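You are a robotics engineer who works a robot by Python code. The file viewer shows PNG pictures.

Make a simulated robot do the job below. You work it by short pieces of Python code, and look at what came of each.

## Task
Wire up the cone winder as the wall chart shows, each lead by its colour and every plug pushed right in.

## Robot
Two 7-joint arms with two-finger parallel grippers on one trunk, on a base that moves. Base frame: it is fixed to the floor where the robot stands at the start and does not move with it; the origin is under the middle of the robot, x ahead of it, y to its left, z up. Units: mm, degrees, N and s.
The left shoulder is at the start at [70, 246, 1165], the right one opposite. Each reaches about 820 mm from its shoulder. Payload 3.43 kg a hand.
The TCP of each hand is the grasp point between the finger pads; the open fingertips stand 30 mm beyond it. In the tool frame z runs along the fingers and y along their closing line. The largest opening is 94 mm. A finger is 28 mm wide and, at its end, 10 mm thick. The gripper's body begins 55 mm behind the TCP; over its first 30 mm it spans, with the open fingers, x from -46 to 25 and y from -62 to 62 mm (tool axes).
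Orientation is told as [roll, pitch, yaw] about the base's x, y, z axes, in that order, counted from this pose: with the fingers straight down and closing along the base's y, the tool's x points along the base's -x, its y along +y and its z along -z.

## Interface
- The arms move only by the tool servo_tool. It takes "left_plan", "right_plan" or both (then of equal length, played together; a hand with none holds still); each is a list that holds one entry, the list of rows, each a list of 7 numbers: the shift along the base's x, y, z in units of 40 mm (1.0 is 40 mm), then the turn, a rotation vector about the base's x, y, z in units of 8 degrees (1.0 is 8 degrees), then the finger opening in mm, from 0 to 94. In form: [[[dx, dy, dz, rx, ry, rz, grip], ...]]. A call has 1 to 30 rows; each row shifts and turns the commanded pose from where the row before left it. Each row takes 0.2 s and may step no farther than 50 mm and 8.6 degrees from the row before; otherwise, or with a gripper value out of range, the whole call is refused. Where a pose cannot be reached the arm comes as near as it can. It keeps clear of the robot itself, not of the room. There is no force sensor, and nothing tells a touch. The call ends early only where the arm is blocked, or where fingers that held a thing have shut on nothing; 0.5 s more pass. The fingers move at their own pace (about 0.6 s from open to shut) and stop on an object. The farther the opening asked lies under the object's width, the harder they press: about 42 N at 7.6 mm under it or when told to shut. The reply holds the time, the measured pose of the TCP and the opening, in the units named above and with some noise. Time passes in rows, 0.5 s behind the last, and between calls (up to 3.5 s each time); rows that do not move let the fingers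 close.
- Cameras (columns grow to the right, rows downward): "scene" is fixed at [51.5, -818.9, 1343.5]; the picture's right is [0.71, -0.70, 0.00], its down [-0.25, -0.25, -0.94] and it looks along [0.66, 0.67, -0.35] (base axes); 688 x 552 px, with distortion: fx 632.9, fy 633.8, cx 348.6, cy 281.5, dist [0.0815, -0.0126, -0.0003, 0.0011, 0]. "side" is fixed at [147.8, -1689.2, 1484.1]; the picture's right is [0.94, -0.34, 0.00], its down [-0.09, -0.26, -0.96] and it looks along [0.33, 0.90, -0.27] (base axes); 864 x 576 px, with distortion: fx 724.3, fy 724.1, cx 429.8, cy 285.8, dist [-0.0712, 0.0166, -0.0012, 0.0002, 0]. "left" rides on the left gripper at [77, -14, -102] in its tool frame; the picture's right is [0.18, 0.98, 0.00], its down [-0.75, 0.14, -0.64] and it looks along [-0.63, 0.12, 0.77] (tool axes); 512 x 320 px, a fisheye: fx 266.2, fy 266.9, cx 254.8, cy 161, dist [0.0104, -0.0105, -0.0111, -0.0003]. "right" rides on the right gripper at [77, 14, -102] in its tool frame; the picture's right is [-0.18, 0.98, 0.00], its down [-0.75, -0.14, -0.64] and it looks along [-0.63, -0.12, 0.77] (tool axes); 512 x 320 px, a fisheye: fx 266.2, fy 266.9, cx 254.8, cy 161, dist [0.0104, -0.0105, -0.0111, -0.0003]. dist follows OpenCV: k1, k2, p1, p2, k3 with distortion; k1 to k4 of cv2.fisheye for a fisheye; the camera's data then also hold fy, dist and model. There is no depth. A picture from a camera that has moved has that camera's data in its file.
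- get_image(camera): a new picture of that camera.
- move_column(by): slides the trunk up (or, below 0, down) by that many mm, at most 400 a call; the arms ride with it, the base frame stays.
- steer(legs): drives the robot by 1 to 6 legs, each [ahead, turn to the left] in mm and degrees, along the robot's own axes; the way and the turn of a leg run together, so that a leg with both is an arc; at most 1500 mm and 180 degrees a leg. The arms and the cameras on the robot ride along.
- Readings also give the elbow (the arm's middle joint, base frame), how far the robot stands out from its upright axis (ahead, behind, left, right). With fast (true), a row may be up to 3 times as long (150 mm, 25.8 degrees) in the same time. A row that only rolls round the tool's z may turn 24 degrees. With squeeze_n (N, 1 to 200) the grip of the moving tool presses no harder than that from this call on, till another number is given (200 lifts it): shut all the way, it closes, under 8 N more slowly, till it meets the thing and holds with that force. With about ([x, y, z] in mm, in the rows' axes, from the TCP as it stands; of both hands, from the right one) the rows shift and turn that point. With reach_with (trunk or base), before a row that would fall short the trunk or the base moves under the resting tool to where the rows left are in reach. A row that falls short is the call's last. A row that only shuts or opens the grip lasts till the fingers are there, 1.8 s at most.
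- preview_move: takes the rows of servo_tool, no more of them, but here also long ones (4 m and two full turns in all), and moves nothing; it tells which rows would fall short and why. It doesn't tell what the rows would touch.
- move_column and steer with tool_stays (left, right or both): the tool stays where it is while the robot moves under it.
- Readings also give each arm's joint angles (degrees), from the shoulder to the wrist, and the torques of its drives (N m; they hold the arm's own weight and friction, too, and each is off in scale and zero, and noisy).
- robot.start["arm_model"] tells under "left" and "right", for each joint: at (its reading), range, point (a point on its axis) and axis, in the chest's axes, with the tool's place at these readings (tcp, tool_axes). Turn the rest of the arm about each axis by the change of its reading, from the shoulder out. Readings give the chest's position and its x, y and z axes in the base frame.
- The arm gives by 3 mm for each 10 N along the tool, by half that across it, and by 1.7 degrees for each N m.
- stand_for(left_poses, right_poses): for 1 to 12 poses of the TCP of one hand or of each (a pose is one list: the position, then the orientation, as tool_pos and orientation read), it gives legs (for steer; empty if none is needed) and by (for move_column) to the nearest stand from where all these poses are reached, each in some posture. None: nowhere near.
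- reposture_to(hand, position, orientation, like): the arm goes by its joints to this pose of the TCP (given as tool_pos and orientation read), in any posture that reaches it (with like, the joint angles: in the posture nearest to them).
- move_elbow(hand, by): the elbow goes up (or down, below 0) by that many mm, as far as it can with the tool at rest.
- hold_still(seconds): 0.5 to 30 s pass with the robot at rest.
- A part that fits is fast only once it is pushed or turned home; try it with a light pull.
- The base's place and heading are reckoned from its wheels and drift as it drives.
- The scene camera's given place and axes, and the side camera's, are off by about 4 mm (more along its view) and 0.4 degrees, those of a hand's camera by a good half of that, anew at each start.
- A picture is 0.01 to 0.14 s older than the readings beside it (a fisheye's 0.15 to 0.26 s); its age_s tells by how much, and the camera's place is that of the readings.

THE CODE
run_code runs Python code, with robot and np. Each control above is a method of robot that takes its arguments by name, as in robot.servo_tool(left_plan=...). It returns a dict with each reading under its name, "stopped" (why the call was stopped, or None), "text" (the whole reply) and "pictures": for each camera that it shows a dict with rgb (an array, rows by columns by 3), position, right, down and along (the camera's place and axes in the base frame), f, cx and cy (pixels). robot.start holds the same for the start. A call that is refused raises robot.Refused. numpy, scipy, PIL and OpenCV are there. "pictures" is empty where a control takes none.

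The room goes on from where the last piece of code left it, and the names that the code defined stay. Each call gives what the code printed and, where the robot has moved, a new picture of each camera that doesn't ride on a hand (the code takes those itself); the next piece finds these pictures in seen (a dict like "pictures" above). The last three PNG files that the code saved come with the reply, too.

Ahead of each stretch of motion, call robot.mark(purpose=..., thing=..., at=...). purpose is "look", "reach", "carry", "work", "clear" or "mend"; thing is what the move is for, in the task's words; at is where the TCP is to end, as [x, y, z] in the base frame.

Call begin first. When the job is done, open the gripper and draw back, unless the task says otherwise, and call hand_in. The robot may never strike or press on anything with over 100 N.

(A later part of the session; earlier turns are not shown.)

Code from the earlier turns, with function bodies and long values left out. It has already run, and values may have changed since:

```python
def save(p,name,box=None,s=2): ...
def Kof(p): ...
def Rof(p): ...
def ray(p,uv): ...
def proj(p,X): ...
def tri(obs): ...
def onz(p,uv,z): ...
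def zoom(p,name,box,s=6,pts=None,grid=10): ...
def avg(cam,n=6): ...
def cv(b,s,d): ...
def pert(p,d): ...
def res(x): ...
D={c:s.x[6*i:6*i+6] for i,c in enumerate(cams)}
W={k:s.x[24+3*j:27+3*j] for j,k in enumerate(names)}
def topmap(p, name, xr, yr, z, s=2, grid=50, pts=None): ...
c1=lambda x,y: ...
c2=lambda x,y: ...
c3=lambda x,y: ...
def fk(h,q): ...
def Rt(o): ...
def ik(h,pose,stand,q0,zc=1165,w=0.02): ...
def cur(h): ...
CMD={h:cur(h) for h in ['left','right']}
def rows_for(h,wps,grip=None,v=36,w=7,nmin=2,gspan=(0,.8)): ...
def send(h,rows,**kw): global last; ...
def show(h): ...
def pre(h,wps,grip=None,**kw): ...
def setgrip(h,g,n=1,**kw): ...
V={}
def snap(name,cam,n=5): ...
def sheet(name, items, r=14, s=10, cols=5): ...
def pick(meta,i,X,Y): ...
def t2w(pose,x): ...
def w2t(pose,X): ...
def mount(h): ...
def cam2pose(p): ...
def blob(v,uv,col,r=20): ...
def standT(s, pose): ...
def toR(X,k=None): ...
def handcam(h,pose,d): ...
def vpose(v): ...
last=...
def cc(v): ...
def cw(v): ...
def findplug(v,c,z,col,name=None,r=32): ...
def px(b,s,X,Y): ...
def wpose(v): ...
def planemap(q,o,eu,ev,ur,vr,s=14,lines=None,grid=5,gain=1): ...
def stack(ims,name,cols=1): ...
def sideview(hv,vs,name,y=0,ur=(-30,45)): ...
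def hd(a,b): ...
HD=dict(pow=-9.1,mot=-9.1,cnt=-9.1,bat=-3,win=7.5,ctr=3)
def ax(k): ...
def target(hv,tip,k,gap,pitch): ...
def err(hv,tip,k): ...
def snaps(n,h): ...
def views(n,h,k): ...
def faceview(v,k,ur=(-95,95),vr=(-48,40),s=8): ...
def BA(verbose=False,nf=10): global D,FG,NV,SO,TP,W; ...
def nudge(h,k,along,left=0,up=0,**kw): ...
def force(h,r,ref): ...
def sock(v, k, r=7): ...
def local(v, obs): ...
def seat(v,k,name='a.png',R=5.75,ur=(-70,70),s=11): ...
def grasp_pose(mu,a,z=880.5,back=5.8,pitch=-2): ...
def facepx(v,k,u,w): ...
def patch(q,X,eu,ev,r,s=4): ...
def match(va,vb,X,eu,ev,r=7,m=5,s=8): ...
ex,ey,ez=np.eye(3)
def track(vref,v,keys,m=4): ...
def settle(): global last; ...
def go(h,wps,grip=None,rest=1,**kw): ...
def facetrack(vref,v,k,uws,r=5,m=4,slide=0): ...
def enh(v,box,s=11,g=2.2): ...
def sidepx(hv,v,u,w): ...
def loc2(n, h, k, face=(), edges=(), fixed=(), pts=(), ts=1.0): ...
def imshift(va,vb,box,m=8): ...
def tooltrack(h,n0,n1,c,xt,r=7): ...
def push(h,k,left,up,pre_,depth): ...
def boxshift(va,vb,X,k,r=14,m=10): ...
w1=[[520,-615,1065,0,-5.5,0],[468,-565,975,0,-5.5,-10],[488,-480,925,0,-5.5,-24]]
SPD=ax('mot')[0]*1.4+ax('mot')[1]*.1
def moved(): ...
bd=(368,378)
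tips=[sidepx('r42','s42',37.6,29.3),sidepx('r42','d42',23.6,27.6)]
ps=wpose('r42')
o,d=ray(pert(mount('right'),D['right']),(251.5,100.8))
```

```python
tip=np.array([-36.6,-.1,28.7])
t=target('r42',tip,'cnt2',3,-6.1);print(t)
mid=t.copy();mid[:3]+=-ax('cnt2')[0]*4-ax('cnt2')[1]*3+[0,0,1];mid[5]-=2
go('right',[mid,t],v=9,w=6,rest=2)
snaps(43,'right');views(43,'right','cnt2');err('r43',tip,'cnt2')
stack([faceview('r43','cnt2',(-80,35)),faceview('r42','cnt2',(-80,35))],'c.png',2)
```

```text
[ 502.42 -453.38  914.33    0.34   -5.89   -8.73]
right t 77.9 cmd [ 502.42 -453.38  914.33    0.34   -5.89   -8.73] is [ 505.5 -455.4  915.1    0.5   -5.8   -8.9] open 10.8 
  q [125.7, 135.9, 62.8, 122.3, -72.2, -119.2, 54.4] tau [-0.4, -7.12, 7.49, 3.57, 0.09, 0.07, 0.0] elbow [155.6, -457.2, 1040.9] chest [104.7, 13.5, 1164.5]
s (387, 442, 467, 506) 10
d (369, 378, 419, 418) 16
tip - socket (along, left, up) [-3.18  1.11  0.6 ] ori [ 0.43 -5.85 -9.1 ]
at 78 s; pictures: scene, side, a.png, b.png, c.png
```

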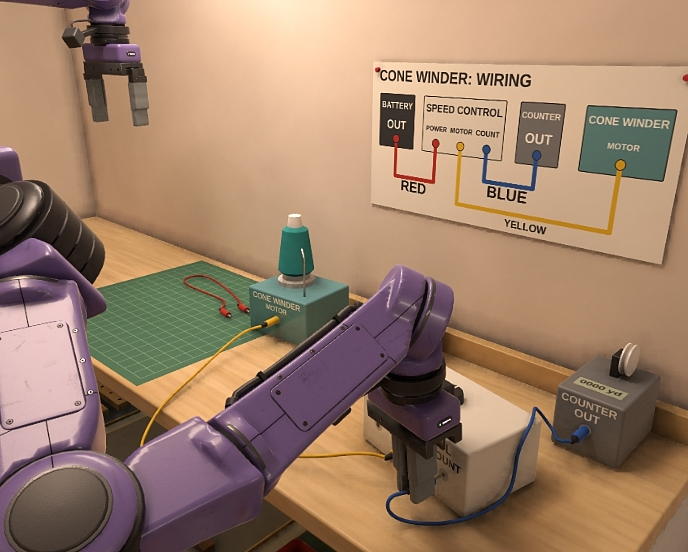

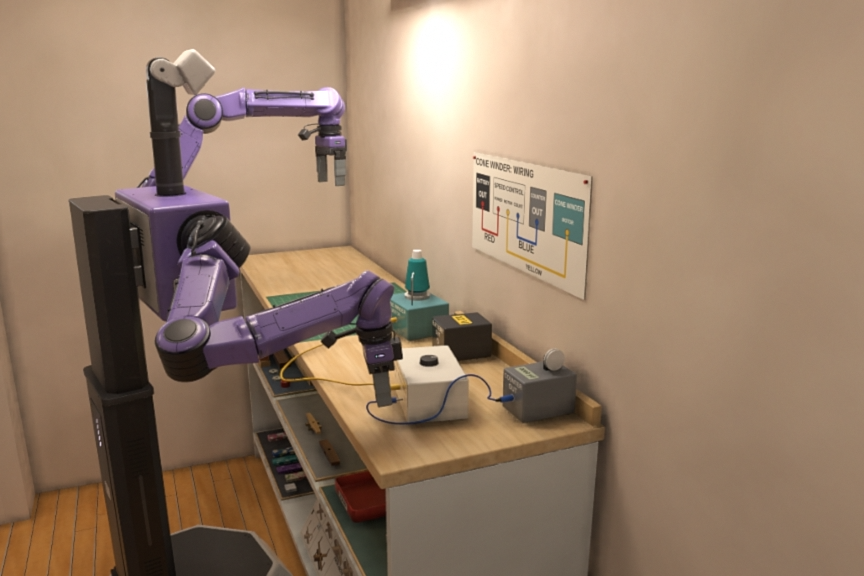

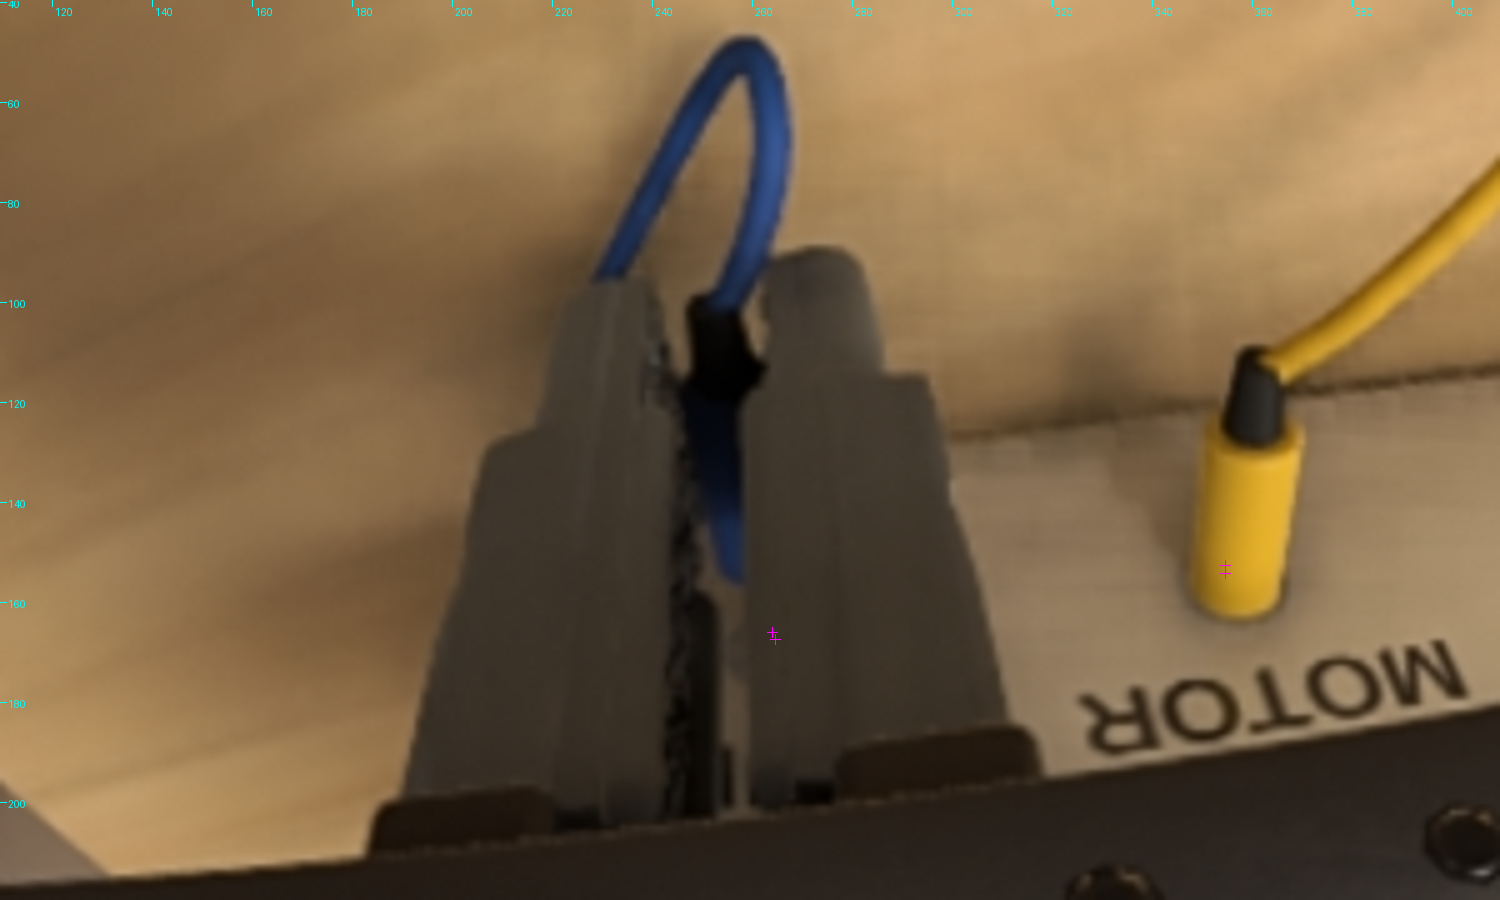

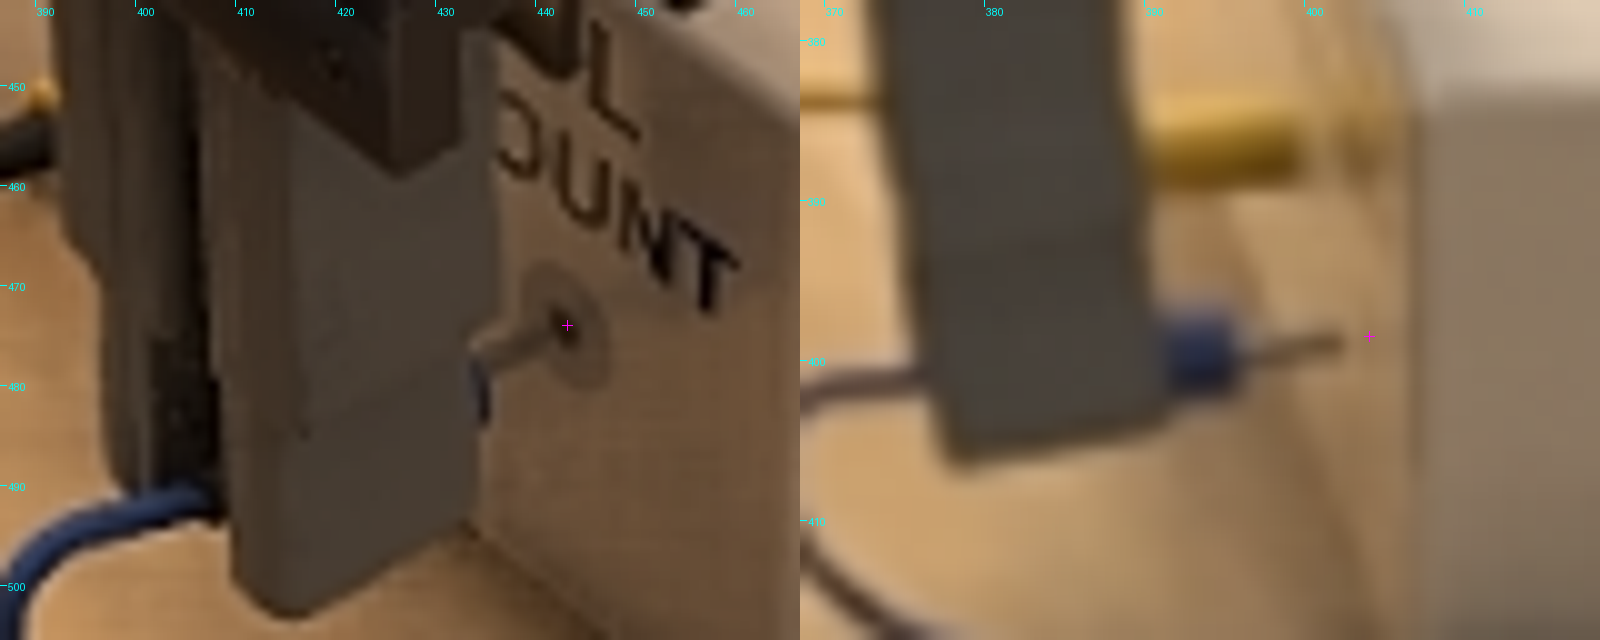

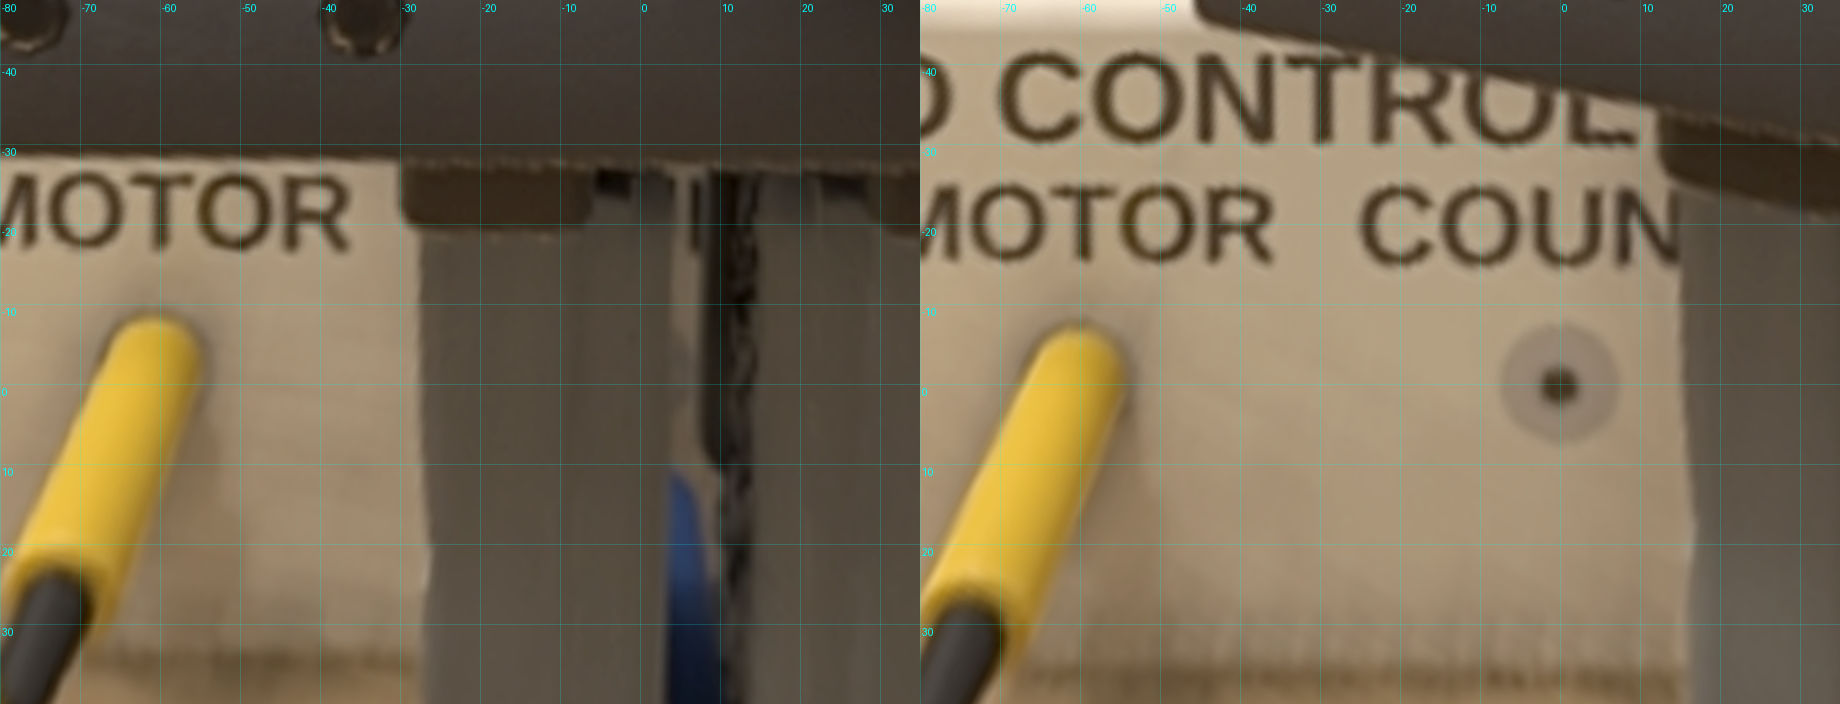

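```python
def facepts(vref,v,k,uws,r=5,m=4):
    out=[]
    for u,w in uws:
        X=W[k]-ax(k)[1]*u+[0,0,-w];a,b,d,mx=match(vref,v,X,ax(k)[1],ez,r=r,m=m);print(u,w,d,round(mx,2))
        if mx>.8: out.append((X,b))
    return out
bs=(387,442);bd=(369,378)
pts=facepts('r42','r43','cnt2',[(-41,-19),(-52,-19),(-63,-19),(-74,-19)])
loc2(43,'right','cnt2',pts=pts,edges=[(7.7,(6.8,-20))],fixed=[('s',tip,px(bs,10,541,338),.6),('d',tip,px(bd,16,543,338),.3)])
e=err('r43',tip,'cnt2')
enh('s43',(425,462,455,487),30,1.9).save('a.png')
```

```text
-41 -19 [0.38 1.5 ] 0.99
-52 -19 [0.38 1.5 ] 0.99
-63 -19 [0.25 1.5 ] 0.99
-74 -19 [0.25 1.5 ] 0.99
NV [-0.59 -0.52 -0.96 -0.05  0.01  0.05] res [ 0.2  -0.27  0.04 -0.21  0.27 -0.21  0.12 -0.14 -0.81 -0.22 -0.04 -0.95  0.38]
tip - socket (along, left, up) [-3.69  0.52 -0.36] ori [ 0.39 -5.85 -9.05]
at 78 s; pictures: a.png
```

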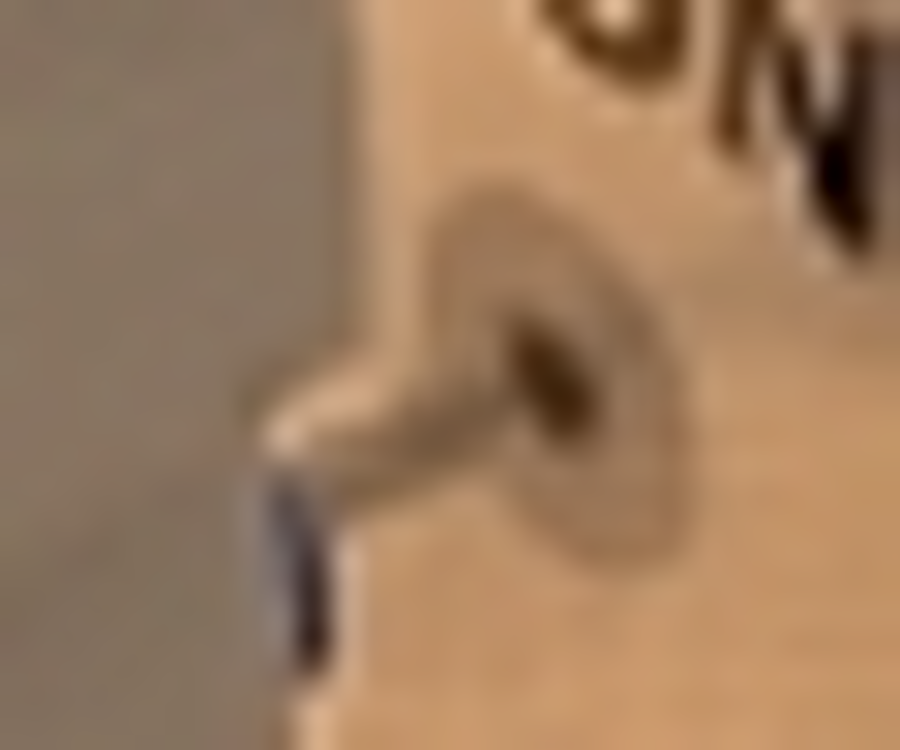

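```python
ref=last;p0=cur('right')
robot.mark(purpose='work',thing='blue plug into the speed control COUNT socket',at=[523,-458,915])
push('right','cnt2',-.5,.3,1.5,9)
F=force('right',last,ref);print('moved',(cur('right')-p0)[:3]@ax('cnt2')[0])
snap('r44','right');dd=imshift('r43','r44',(245,100,261,122),4)
if F@ax('cnt2')[0]<7.5 and abs(dd).max()<1:
    nudge('right','cnt2',11,0,0,v=4);print('F',force('right',last,ref))
snaps(45,'right');views(45,'right','cnt2')
loc2(45,'right','cnt2',pts=facepts('r42','r45','cnt2',[(-41,-19),(-52,-19),(-63,-19),(-74,-19),(-41,-35),(-63,-35)]));err('r45',tip,'cnt2');d3=boxshift('s0','s45',W['sBRb'],'mot')
```

```text
right t 79.3 cmd [ 512.71 -455.5   914.63    0.34   -5.89   -8.73] is [ 512.2 -456.6  914.9    0.3   -5.9   -8.9] open 10.8 
  q [126.2, 133.9, 62.0, 120.6, -72.4, -118.4, 54.6] tau [1.26, -7.27, 6.17, 3.13, 0.22, 0.62, -0.16] elbow [163.4, -462.7, 1042.2] chest [104.1, 13.6, 1164.8]
F [ 5.01  0.71 -4.78]
moved 6.804983564214321
shift px r43 r44 [0.12 0.  ] 0.99
right t 80.6 cmd [ 523.58 -457.2   914.63    0.34   -5.89   -8.73] is [ 521.6 -458.3  915.1    0.3   -5.7   -8.9] open 10.8 
  q [126.7, 131.6, 61.2, 118.5, -72.2, -117.8, 54.6] tau [2.95, -9.32, 7.59, 3.13, -0.2, 1.16, -0.05] elbow [172.5, -465.1, 1045.8] chest [102.3, 13.0, 1163.4]
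F [10.59 -0.68 -3.34]
s (387, 442, 467, 506) 10
d (369, 378, 419, 418) 16
-41 -19 [-0.88  1.5 ] 0.98
-52 -19 [-1.    1.38] 0.98
-63 -19 [-1.12  1.25] 0.99
-74 -19 [-1.25  1.25] 0.99
-41 -35 [-0.88  0.88] 0.87
-63 -35 [-1.12  1.  ] 0.9
NV [-0.93  0.75 -0.27 -0.    0.02  0.04] res [-0.25 -0.71 -0.11 -0.37  0.07 -0.03  0.11 -0.02  0.15  0.59  0.19  0.22]
tip - socket (along, left, up) [13.21  0.47 -0.08] ori [ 0.29 -5.68 -9.16]
box shift (along,left) [10.   0.4] 0.7
at 81 s; pictures: scene, side, a.png, b.png
```

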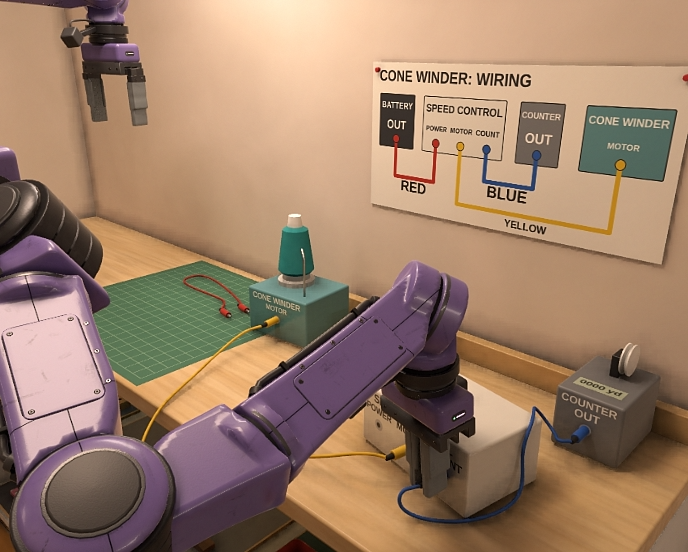

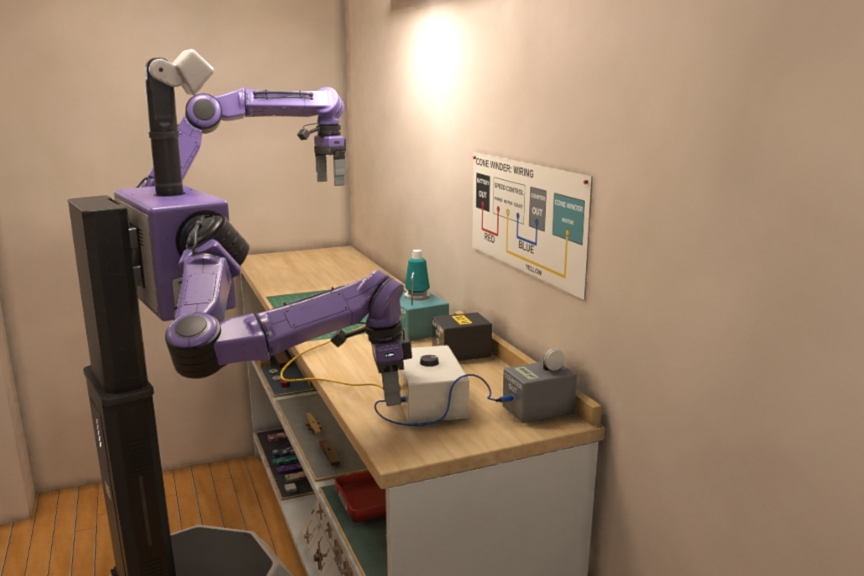

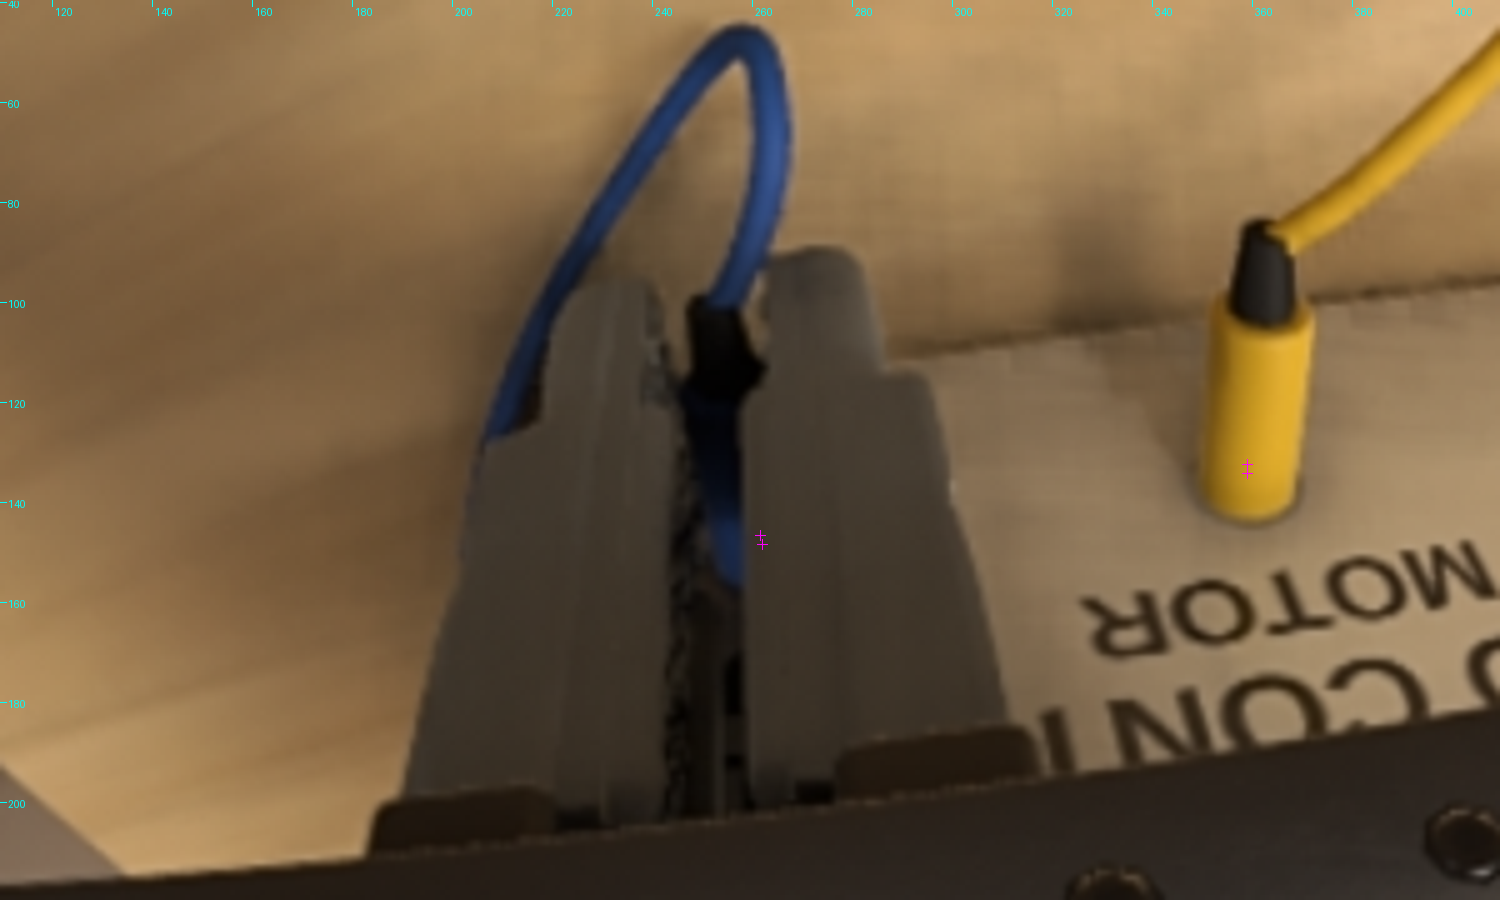

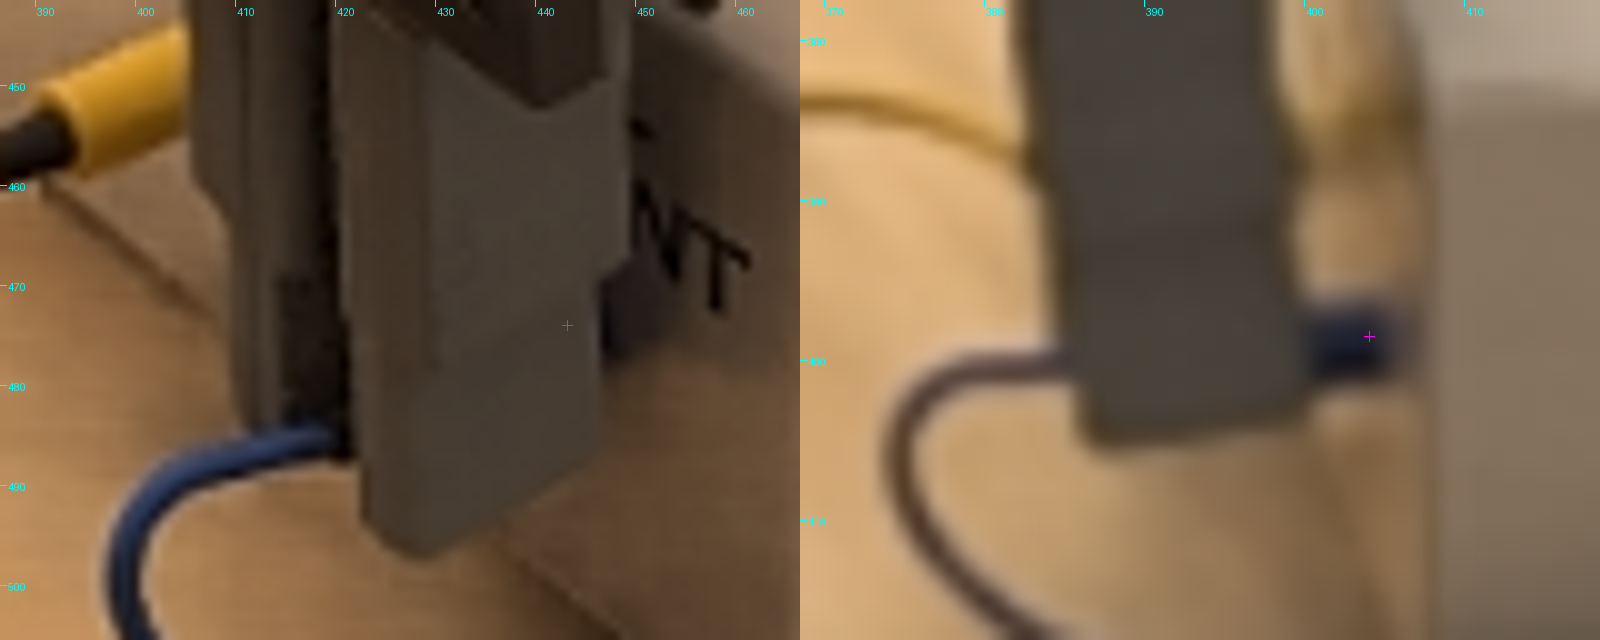

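```python
robot.mark(purpose='work',thing='light pull on the blue plug in COUNT',at=[521,-458,915])
nudge('right','cnt2',-5,0,.3,v=5);print('F',force('right',last,ref));snap('r46','right');dd=imshift('r45','r46',(325,150,400,175))
if abs(dd).max()<.8:
    robot.mark(purpose='clear',thing='blue plug in COUNT',at=[500,-470,1050])
    setgrip('right',30,2);snaps(47,'right')
    loc2(47,'right','cnt2',pts=facepts('r42','r47','cnt2',[(-52,-19),(-63,-19),(-74,-19),(-6,-19),(3,-19),(-63,-35)]))
    seat('r47','cnt2','b.png',R=5.5);enh('r47',(225,82,295,182),9,2.4).save('a.png')
```

```text
right t 81.5 cmd [ 518.64 -456.42  914.93    0.34   -5.89   -8.73] is [ 521.4 -458.3  914.9    0.3   -6.    -8.9] open 10.8 
  q [126.4, 132.2, 61.6, 119.1, -72.4, -117.7, 54.4] tau [1.27, -6.53, 6.53, 4.1, 0.43, 0.44, -0.1] elbow [172.3, -462.5, 1050.8] chest [104.3, 13.1, 1162.7]
F [ 1.8   1.79 -1.71]
shift px r45 r46 [ 0.12 -0.5 ] 0.98
right t 82.3 cmd [ 518.64 -456.42  914.93    0.34   -5.89   -8.73] is [ 520.7 -457.6  914.8    0.3   -6.    -8.9] open 30.5 
  q [126.4, 132.4, 61.6, 119.2, -72.4, -117.6, 54.4] tau [0.82, -6.62, 7.43, 2.86, 0.03, 0.05, -0.04] elbow [169.2, -468.1, 1047.1] chest [104.3, 13.2, 1162.7]
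-52 -19 [-0.62  1.  ] 0.98
-63 -19 [-0.75  1.  ] 0.99
-74 -19 [-0.88  0.88] 0.99
-6 -19 [0.   1.38] 0.93
3 -19 [0.  1.5] 0.84
-63 -35 [-0.75  0.62] 0.81
NV [-1.21  0.42 -0.08  0.11  0.02 -0.07] res [ 0.04  0.12  0.05  0.03  0.2   0.26 -0.49 -0.48 -0.1  -0.81  0.4   0.6 ]
at 82 s; pictures: scene, side, b.png, a.png
```

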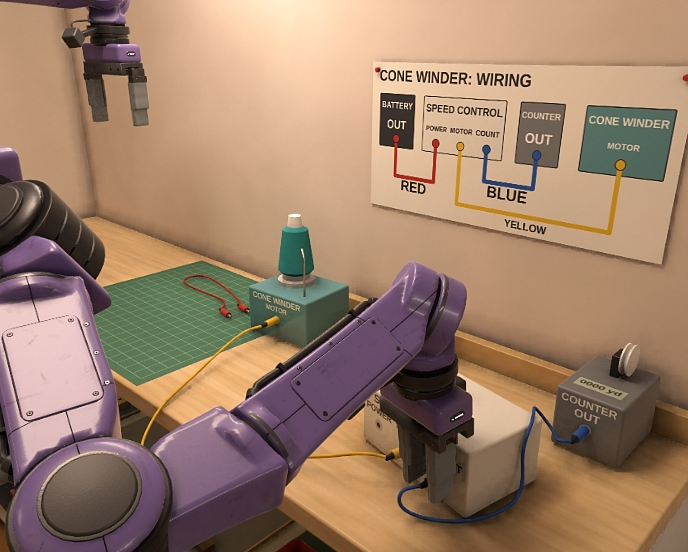

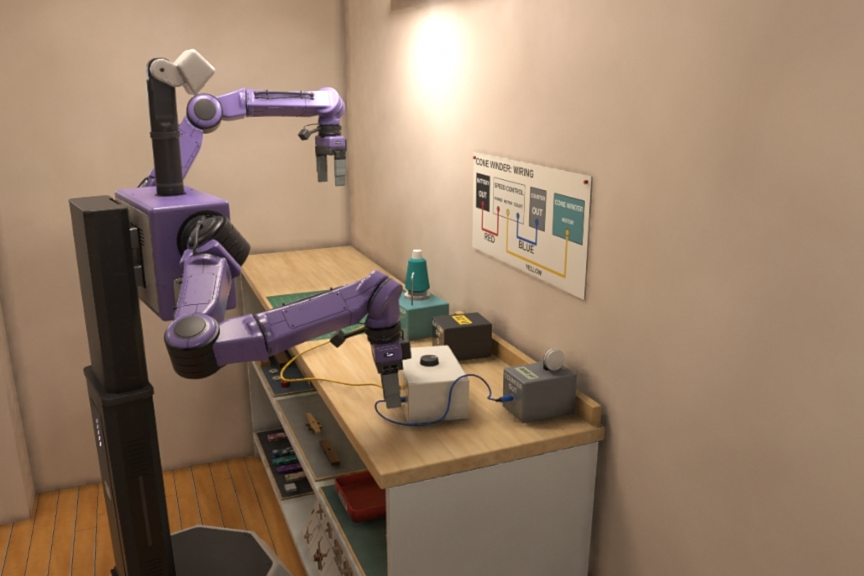

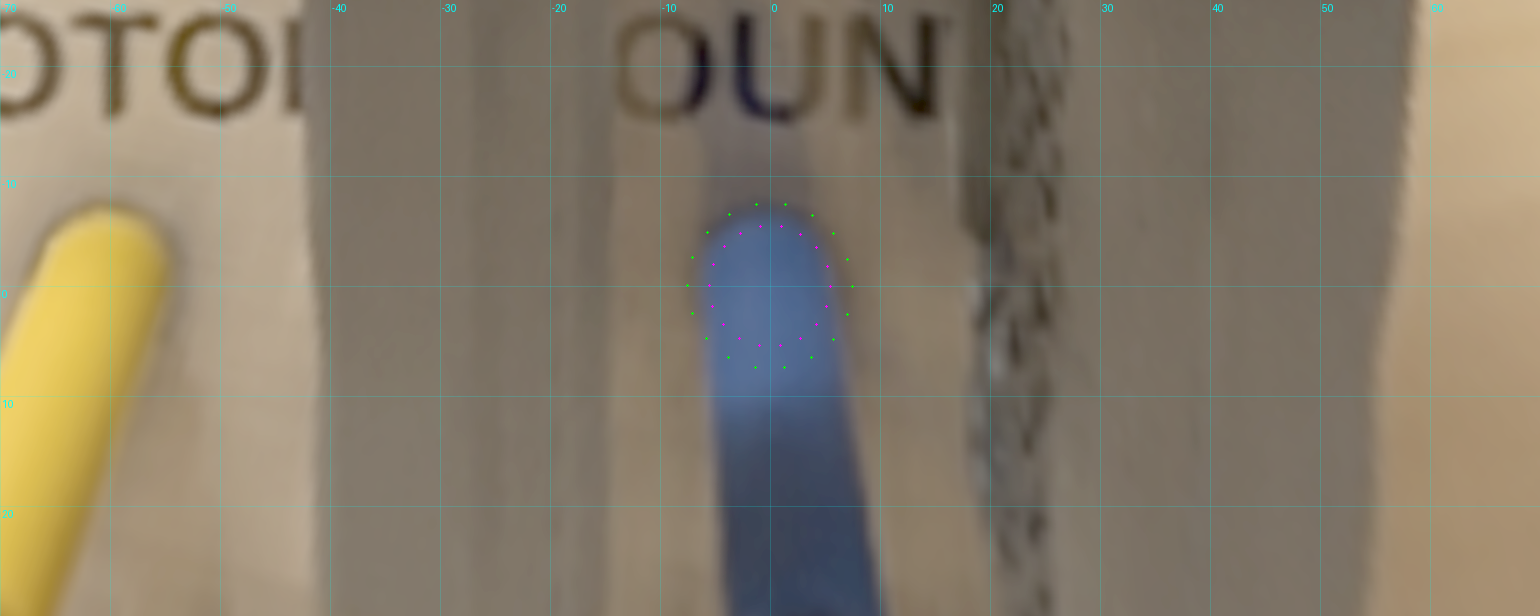

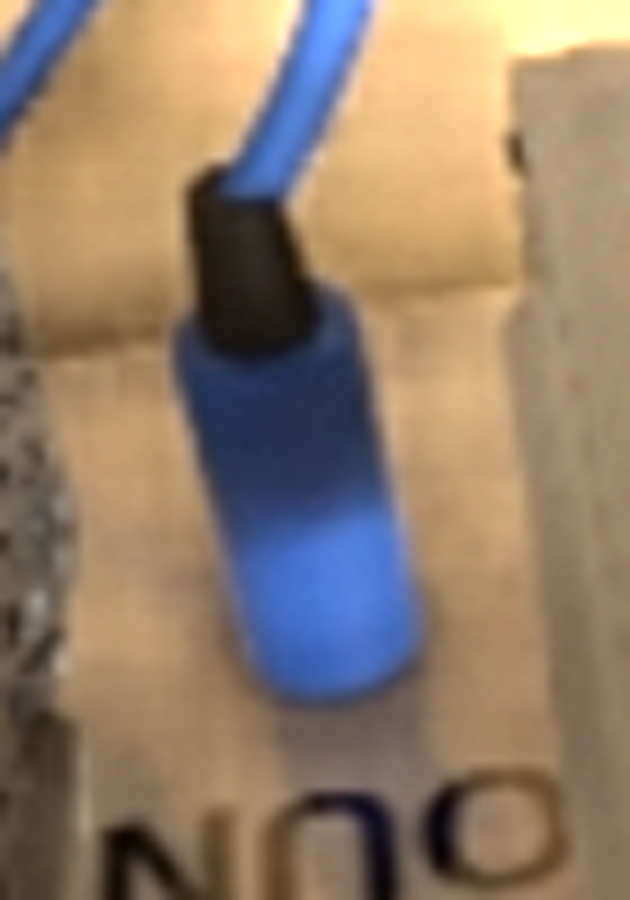

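```python
for k in ['R1','R2']:
    V['l0']['cmd']={'left':np.r_[toR(wpose('l0')[:3]),wpose('l0')[3:]+[0,0,.24]]};findplug('l0',toR(W[k]),857.6,'R')
for nm,(x,y,yw) in dict(R2=(708,162,-96),R2b=(708,162,-88),R1=(670,167,-98)).items():
    w1=[[514,-456,955,0,-5,-9],[500,-380,1030,0,-4,-20],[560,-60,1090,0,-2,-60],[640,140,1040,0,-2,yw+6],[x,y+3,940,0,-2,yw],[x,y,882,0,-2,yw]]
    print(nm);pre('right',w1,32,v=42,w=8)
    print(ik('right',w1[-1],(104.5,13,15.3),np.array([115,0,25,65,-10,-60,160.])))
```

```text
plug [669.78 161.93] heading -97.78345079638615 len 28.997732544737296 wid 13.805665227195082
plug [708.3 156.6] heading -96.8662706778481 len 29.037181808088583 wid 14.074571997738602
R2
24 every row is in reach
(array([100.1 , -14.64,  26.79,  37.92,  -5.34, -79.  , 165.21]), np.float64(0.023412235469351984), array([ 481.46,  -49.87, 1187.69]))
R2b
24 every row is in reach
(array([100.19, -14.25,  27.76,  38.45,  -6.81, -78.67, 157.67]), np.float64(0.02217030996203886), array([ 482.21,  -51.15, 1188.44]))
R1
23 every row is in reach
(array([108.28, -14.67,  26.63,  53.58,  -6.6 , -70.07, 169.35]), np.float64(0.008288743973561894), array([ 475.61,  -51.39, 1226.83]))
at 82 s; pictures: scene, side
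```

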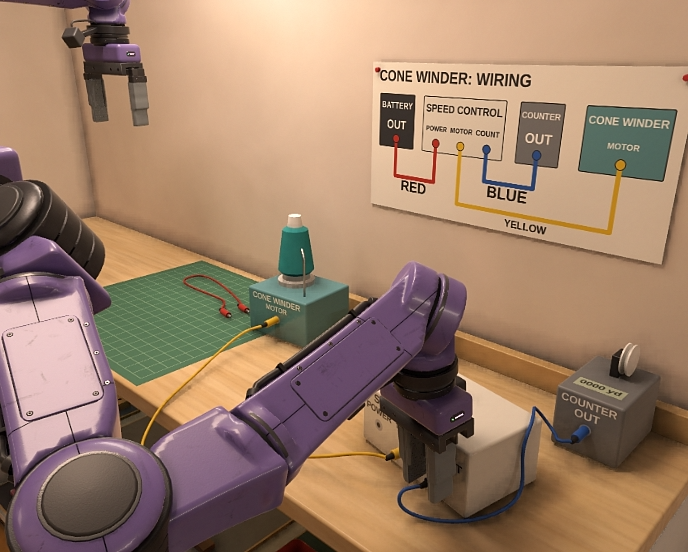

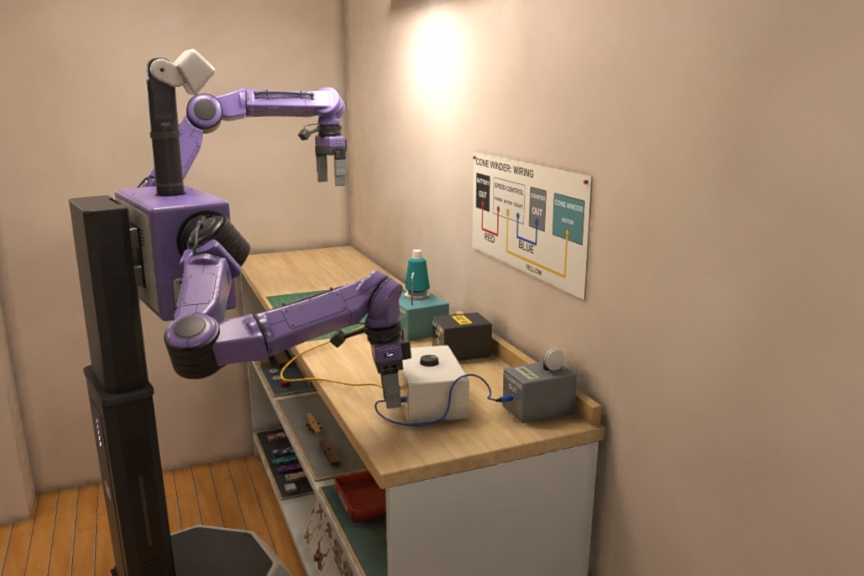

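```python
w1=[[514,-456,955,0,-5,-9],[505,-380,1005,0,-4,-20],[560,-60,1030,0,-2,-60],[645,135,1000,0,-2,-90],[704,167,937,0,-2,-96]]
pre('right',w1+[[709,163,882,0,-2,-97]],32)
robot.mark(purpose='reach',thing='red lead, first plug',at=[709,163,882])
go('right',w1,32,v=40,w=7.5,rest=2)
snaps(48,'right');zoom(V['r48'],'a.png',(0,0,512,320),3,grid=20)
mu,a=findplug('r48',(707,157),857.4,'R','b.png')
```

```text
26 every row is in reach
right t 87.4 cmd [704. 167. 937.   0.  -2. -96.] is [704.  167.3 937.4  -0.2  -2.1 -95.9] open 30.5 
  q [106.5, -12.0, 33.9, 42.1, -7.8, -84.7, 169.7] tau [18.66, 2.54, 2.62, -6.33, -0.02, 0.07, -0.06] elbow [480.2, -59.6, 1223.8] chest [104.7, 13.7, 1165.0]
plug [708.86 155.74] heading -98.38740799586715 len 29.424448537205613 wid 11.870663389793792
at 87 s; pictures: scene, side, a.png, b.png
```

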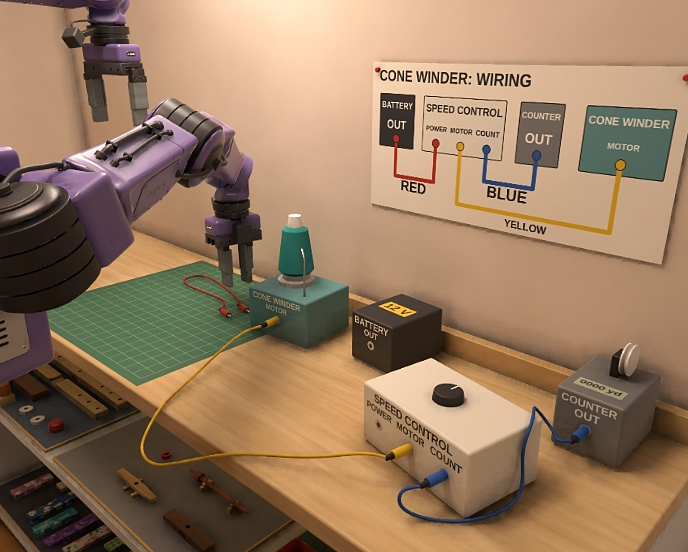

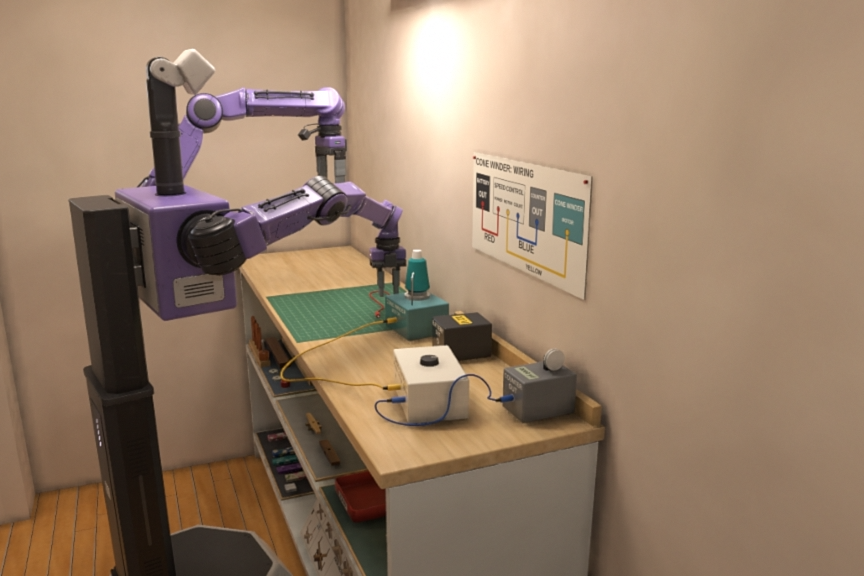

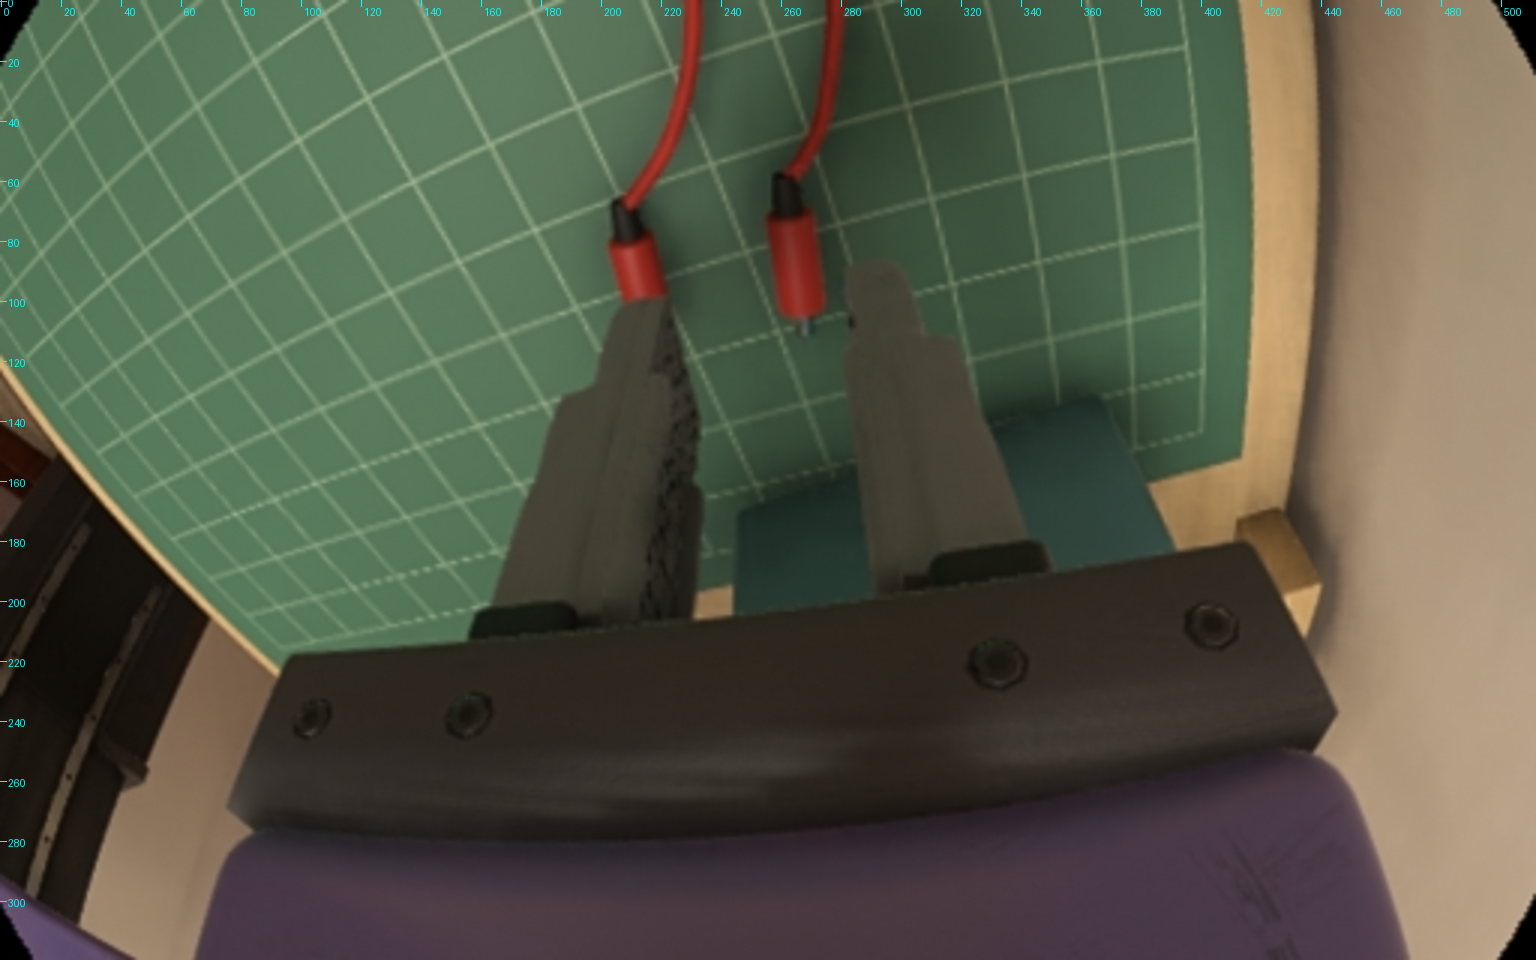

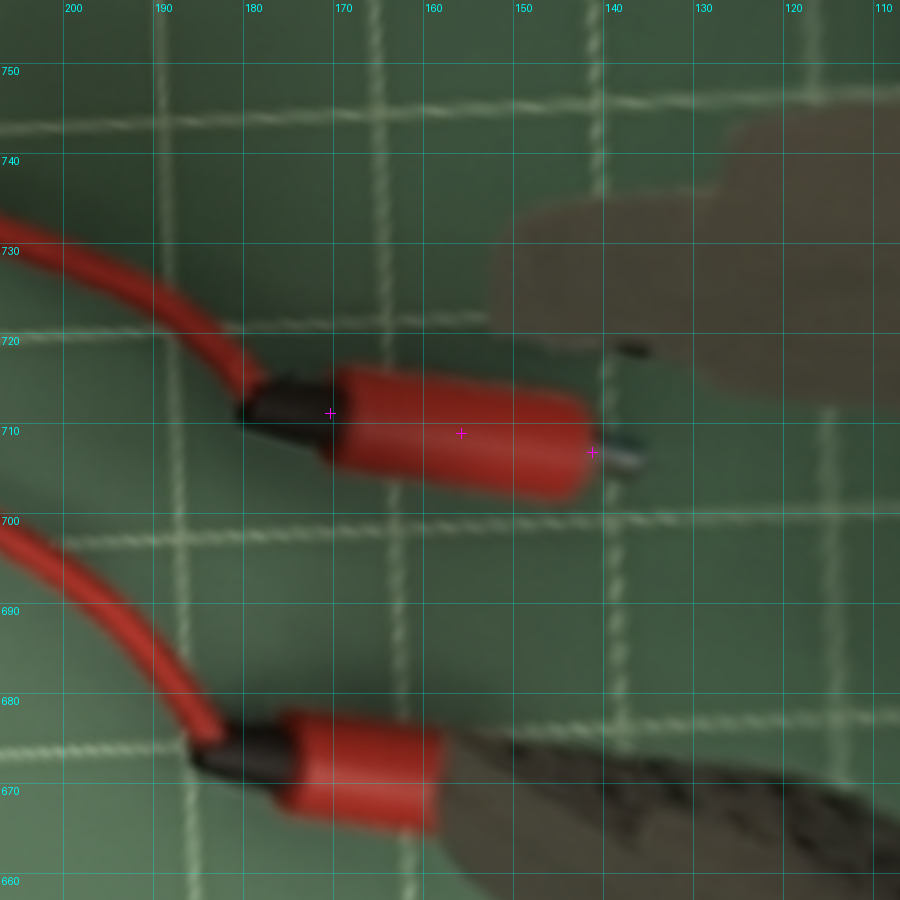

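```python
b1=blob('r48',(265,88),'R',26);b2=blob('s48',(242,307.5),'R',10);print(tri([(cw('r48'),b1),(cw('s48'),b2)]))
g=grasp_pose(mu,a,z=881.3,back=7.3);g[5]=-97.5;print(g)
robot.mark(purpose='reach',thing='red lead, first plug',at=g[:3].tolist())
ref=last
go('right',[g+[-.7,.5,22,0,0,.3],g],v=20);print(force('right',last,ref))
snaps(49,'right')
mu2,a2=findplug('r49',mu,856.5,'R');rel=w2t(CMD['right'],np.r_[mu2,856.5]);print('in tool',rel)
zoom(V['r49'],'c.png',(180,50,340,180),7);zoom(V['s49'],'b.png',(200,270,290,340),10)
```

```text
(array([708.05, 154.52, 860.85]), [array([-2.5, -0.7]), array([ 0.9, -0.2])])
[709.93 162.96 881.3    0.    -2.   -97.5 ]
right t 89.1 cmd [709.93 162.96 881.3    0.    -2.   -97.5 ] is [712.2 161.6 881.9  -0.4  -2.1 -97.6] open 30.5 
  q [97.8, -13.7, 30.6, 34.6, -8.7, -82.0, 167.8] tau [18.18, 0.67, 2.34, -6.33, 0.09, -0.08, -0.05] elbow [485.0, -51.6, 1176.2] chest [104.6, 13.8, 1165.0]
[-1.23 -0.21  0.24]
plug [706.19 156.01] heading -96.55389954399269 len 29.624976504105703 wid 12.996765167417479
in tool [-6.51 -2.79 25.04]
at 89 s; pictures: scene, side, c.png, b.png
```

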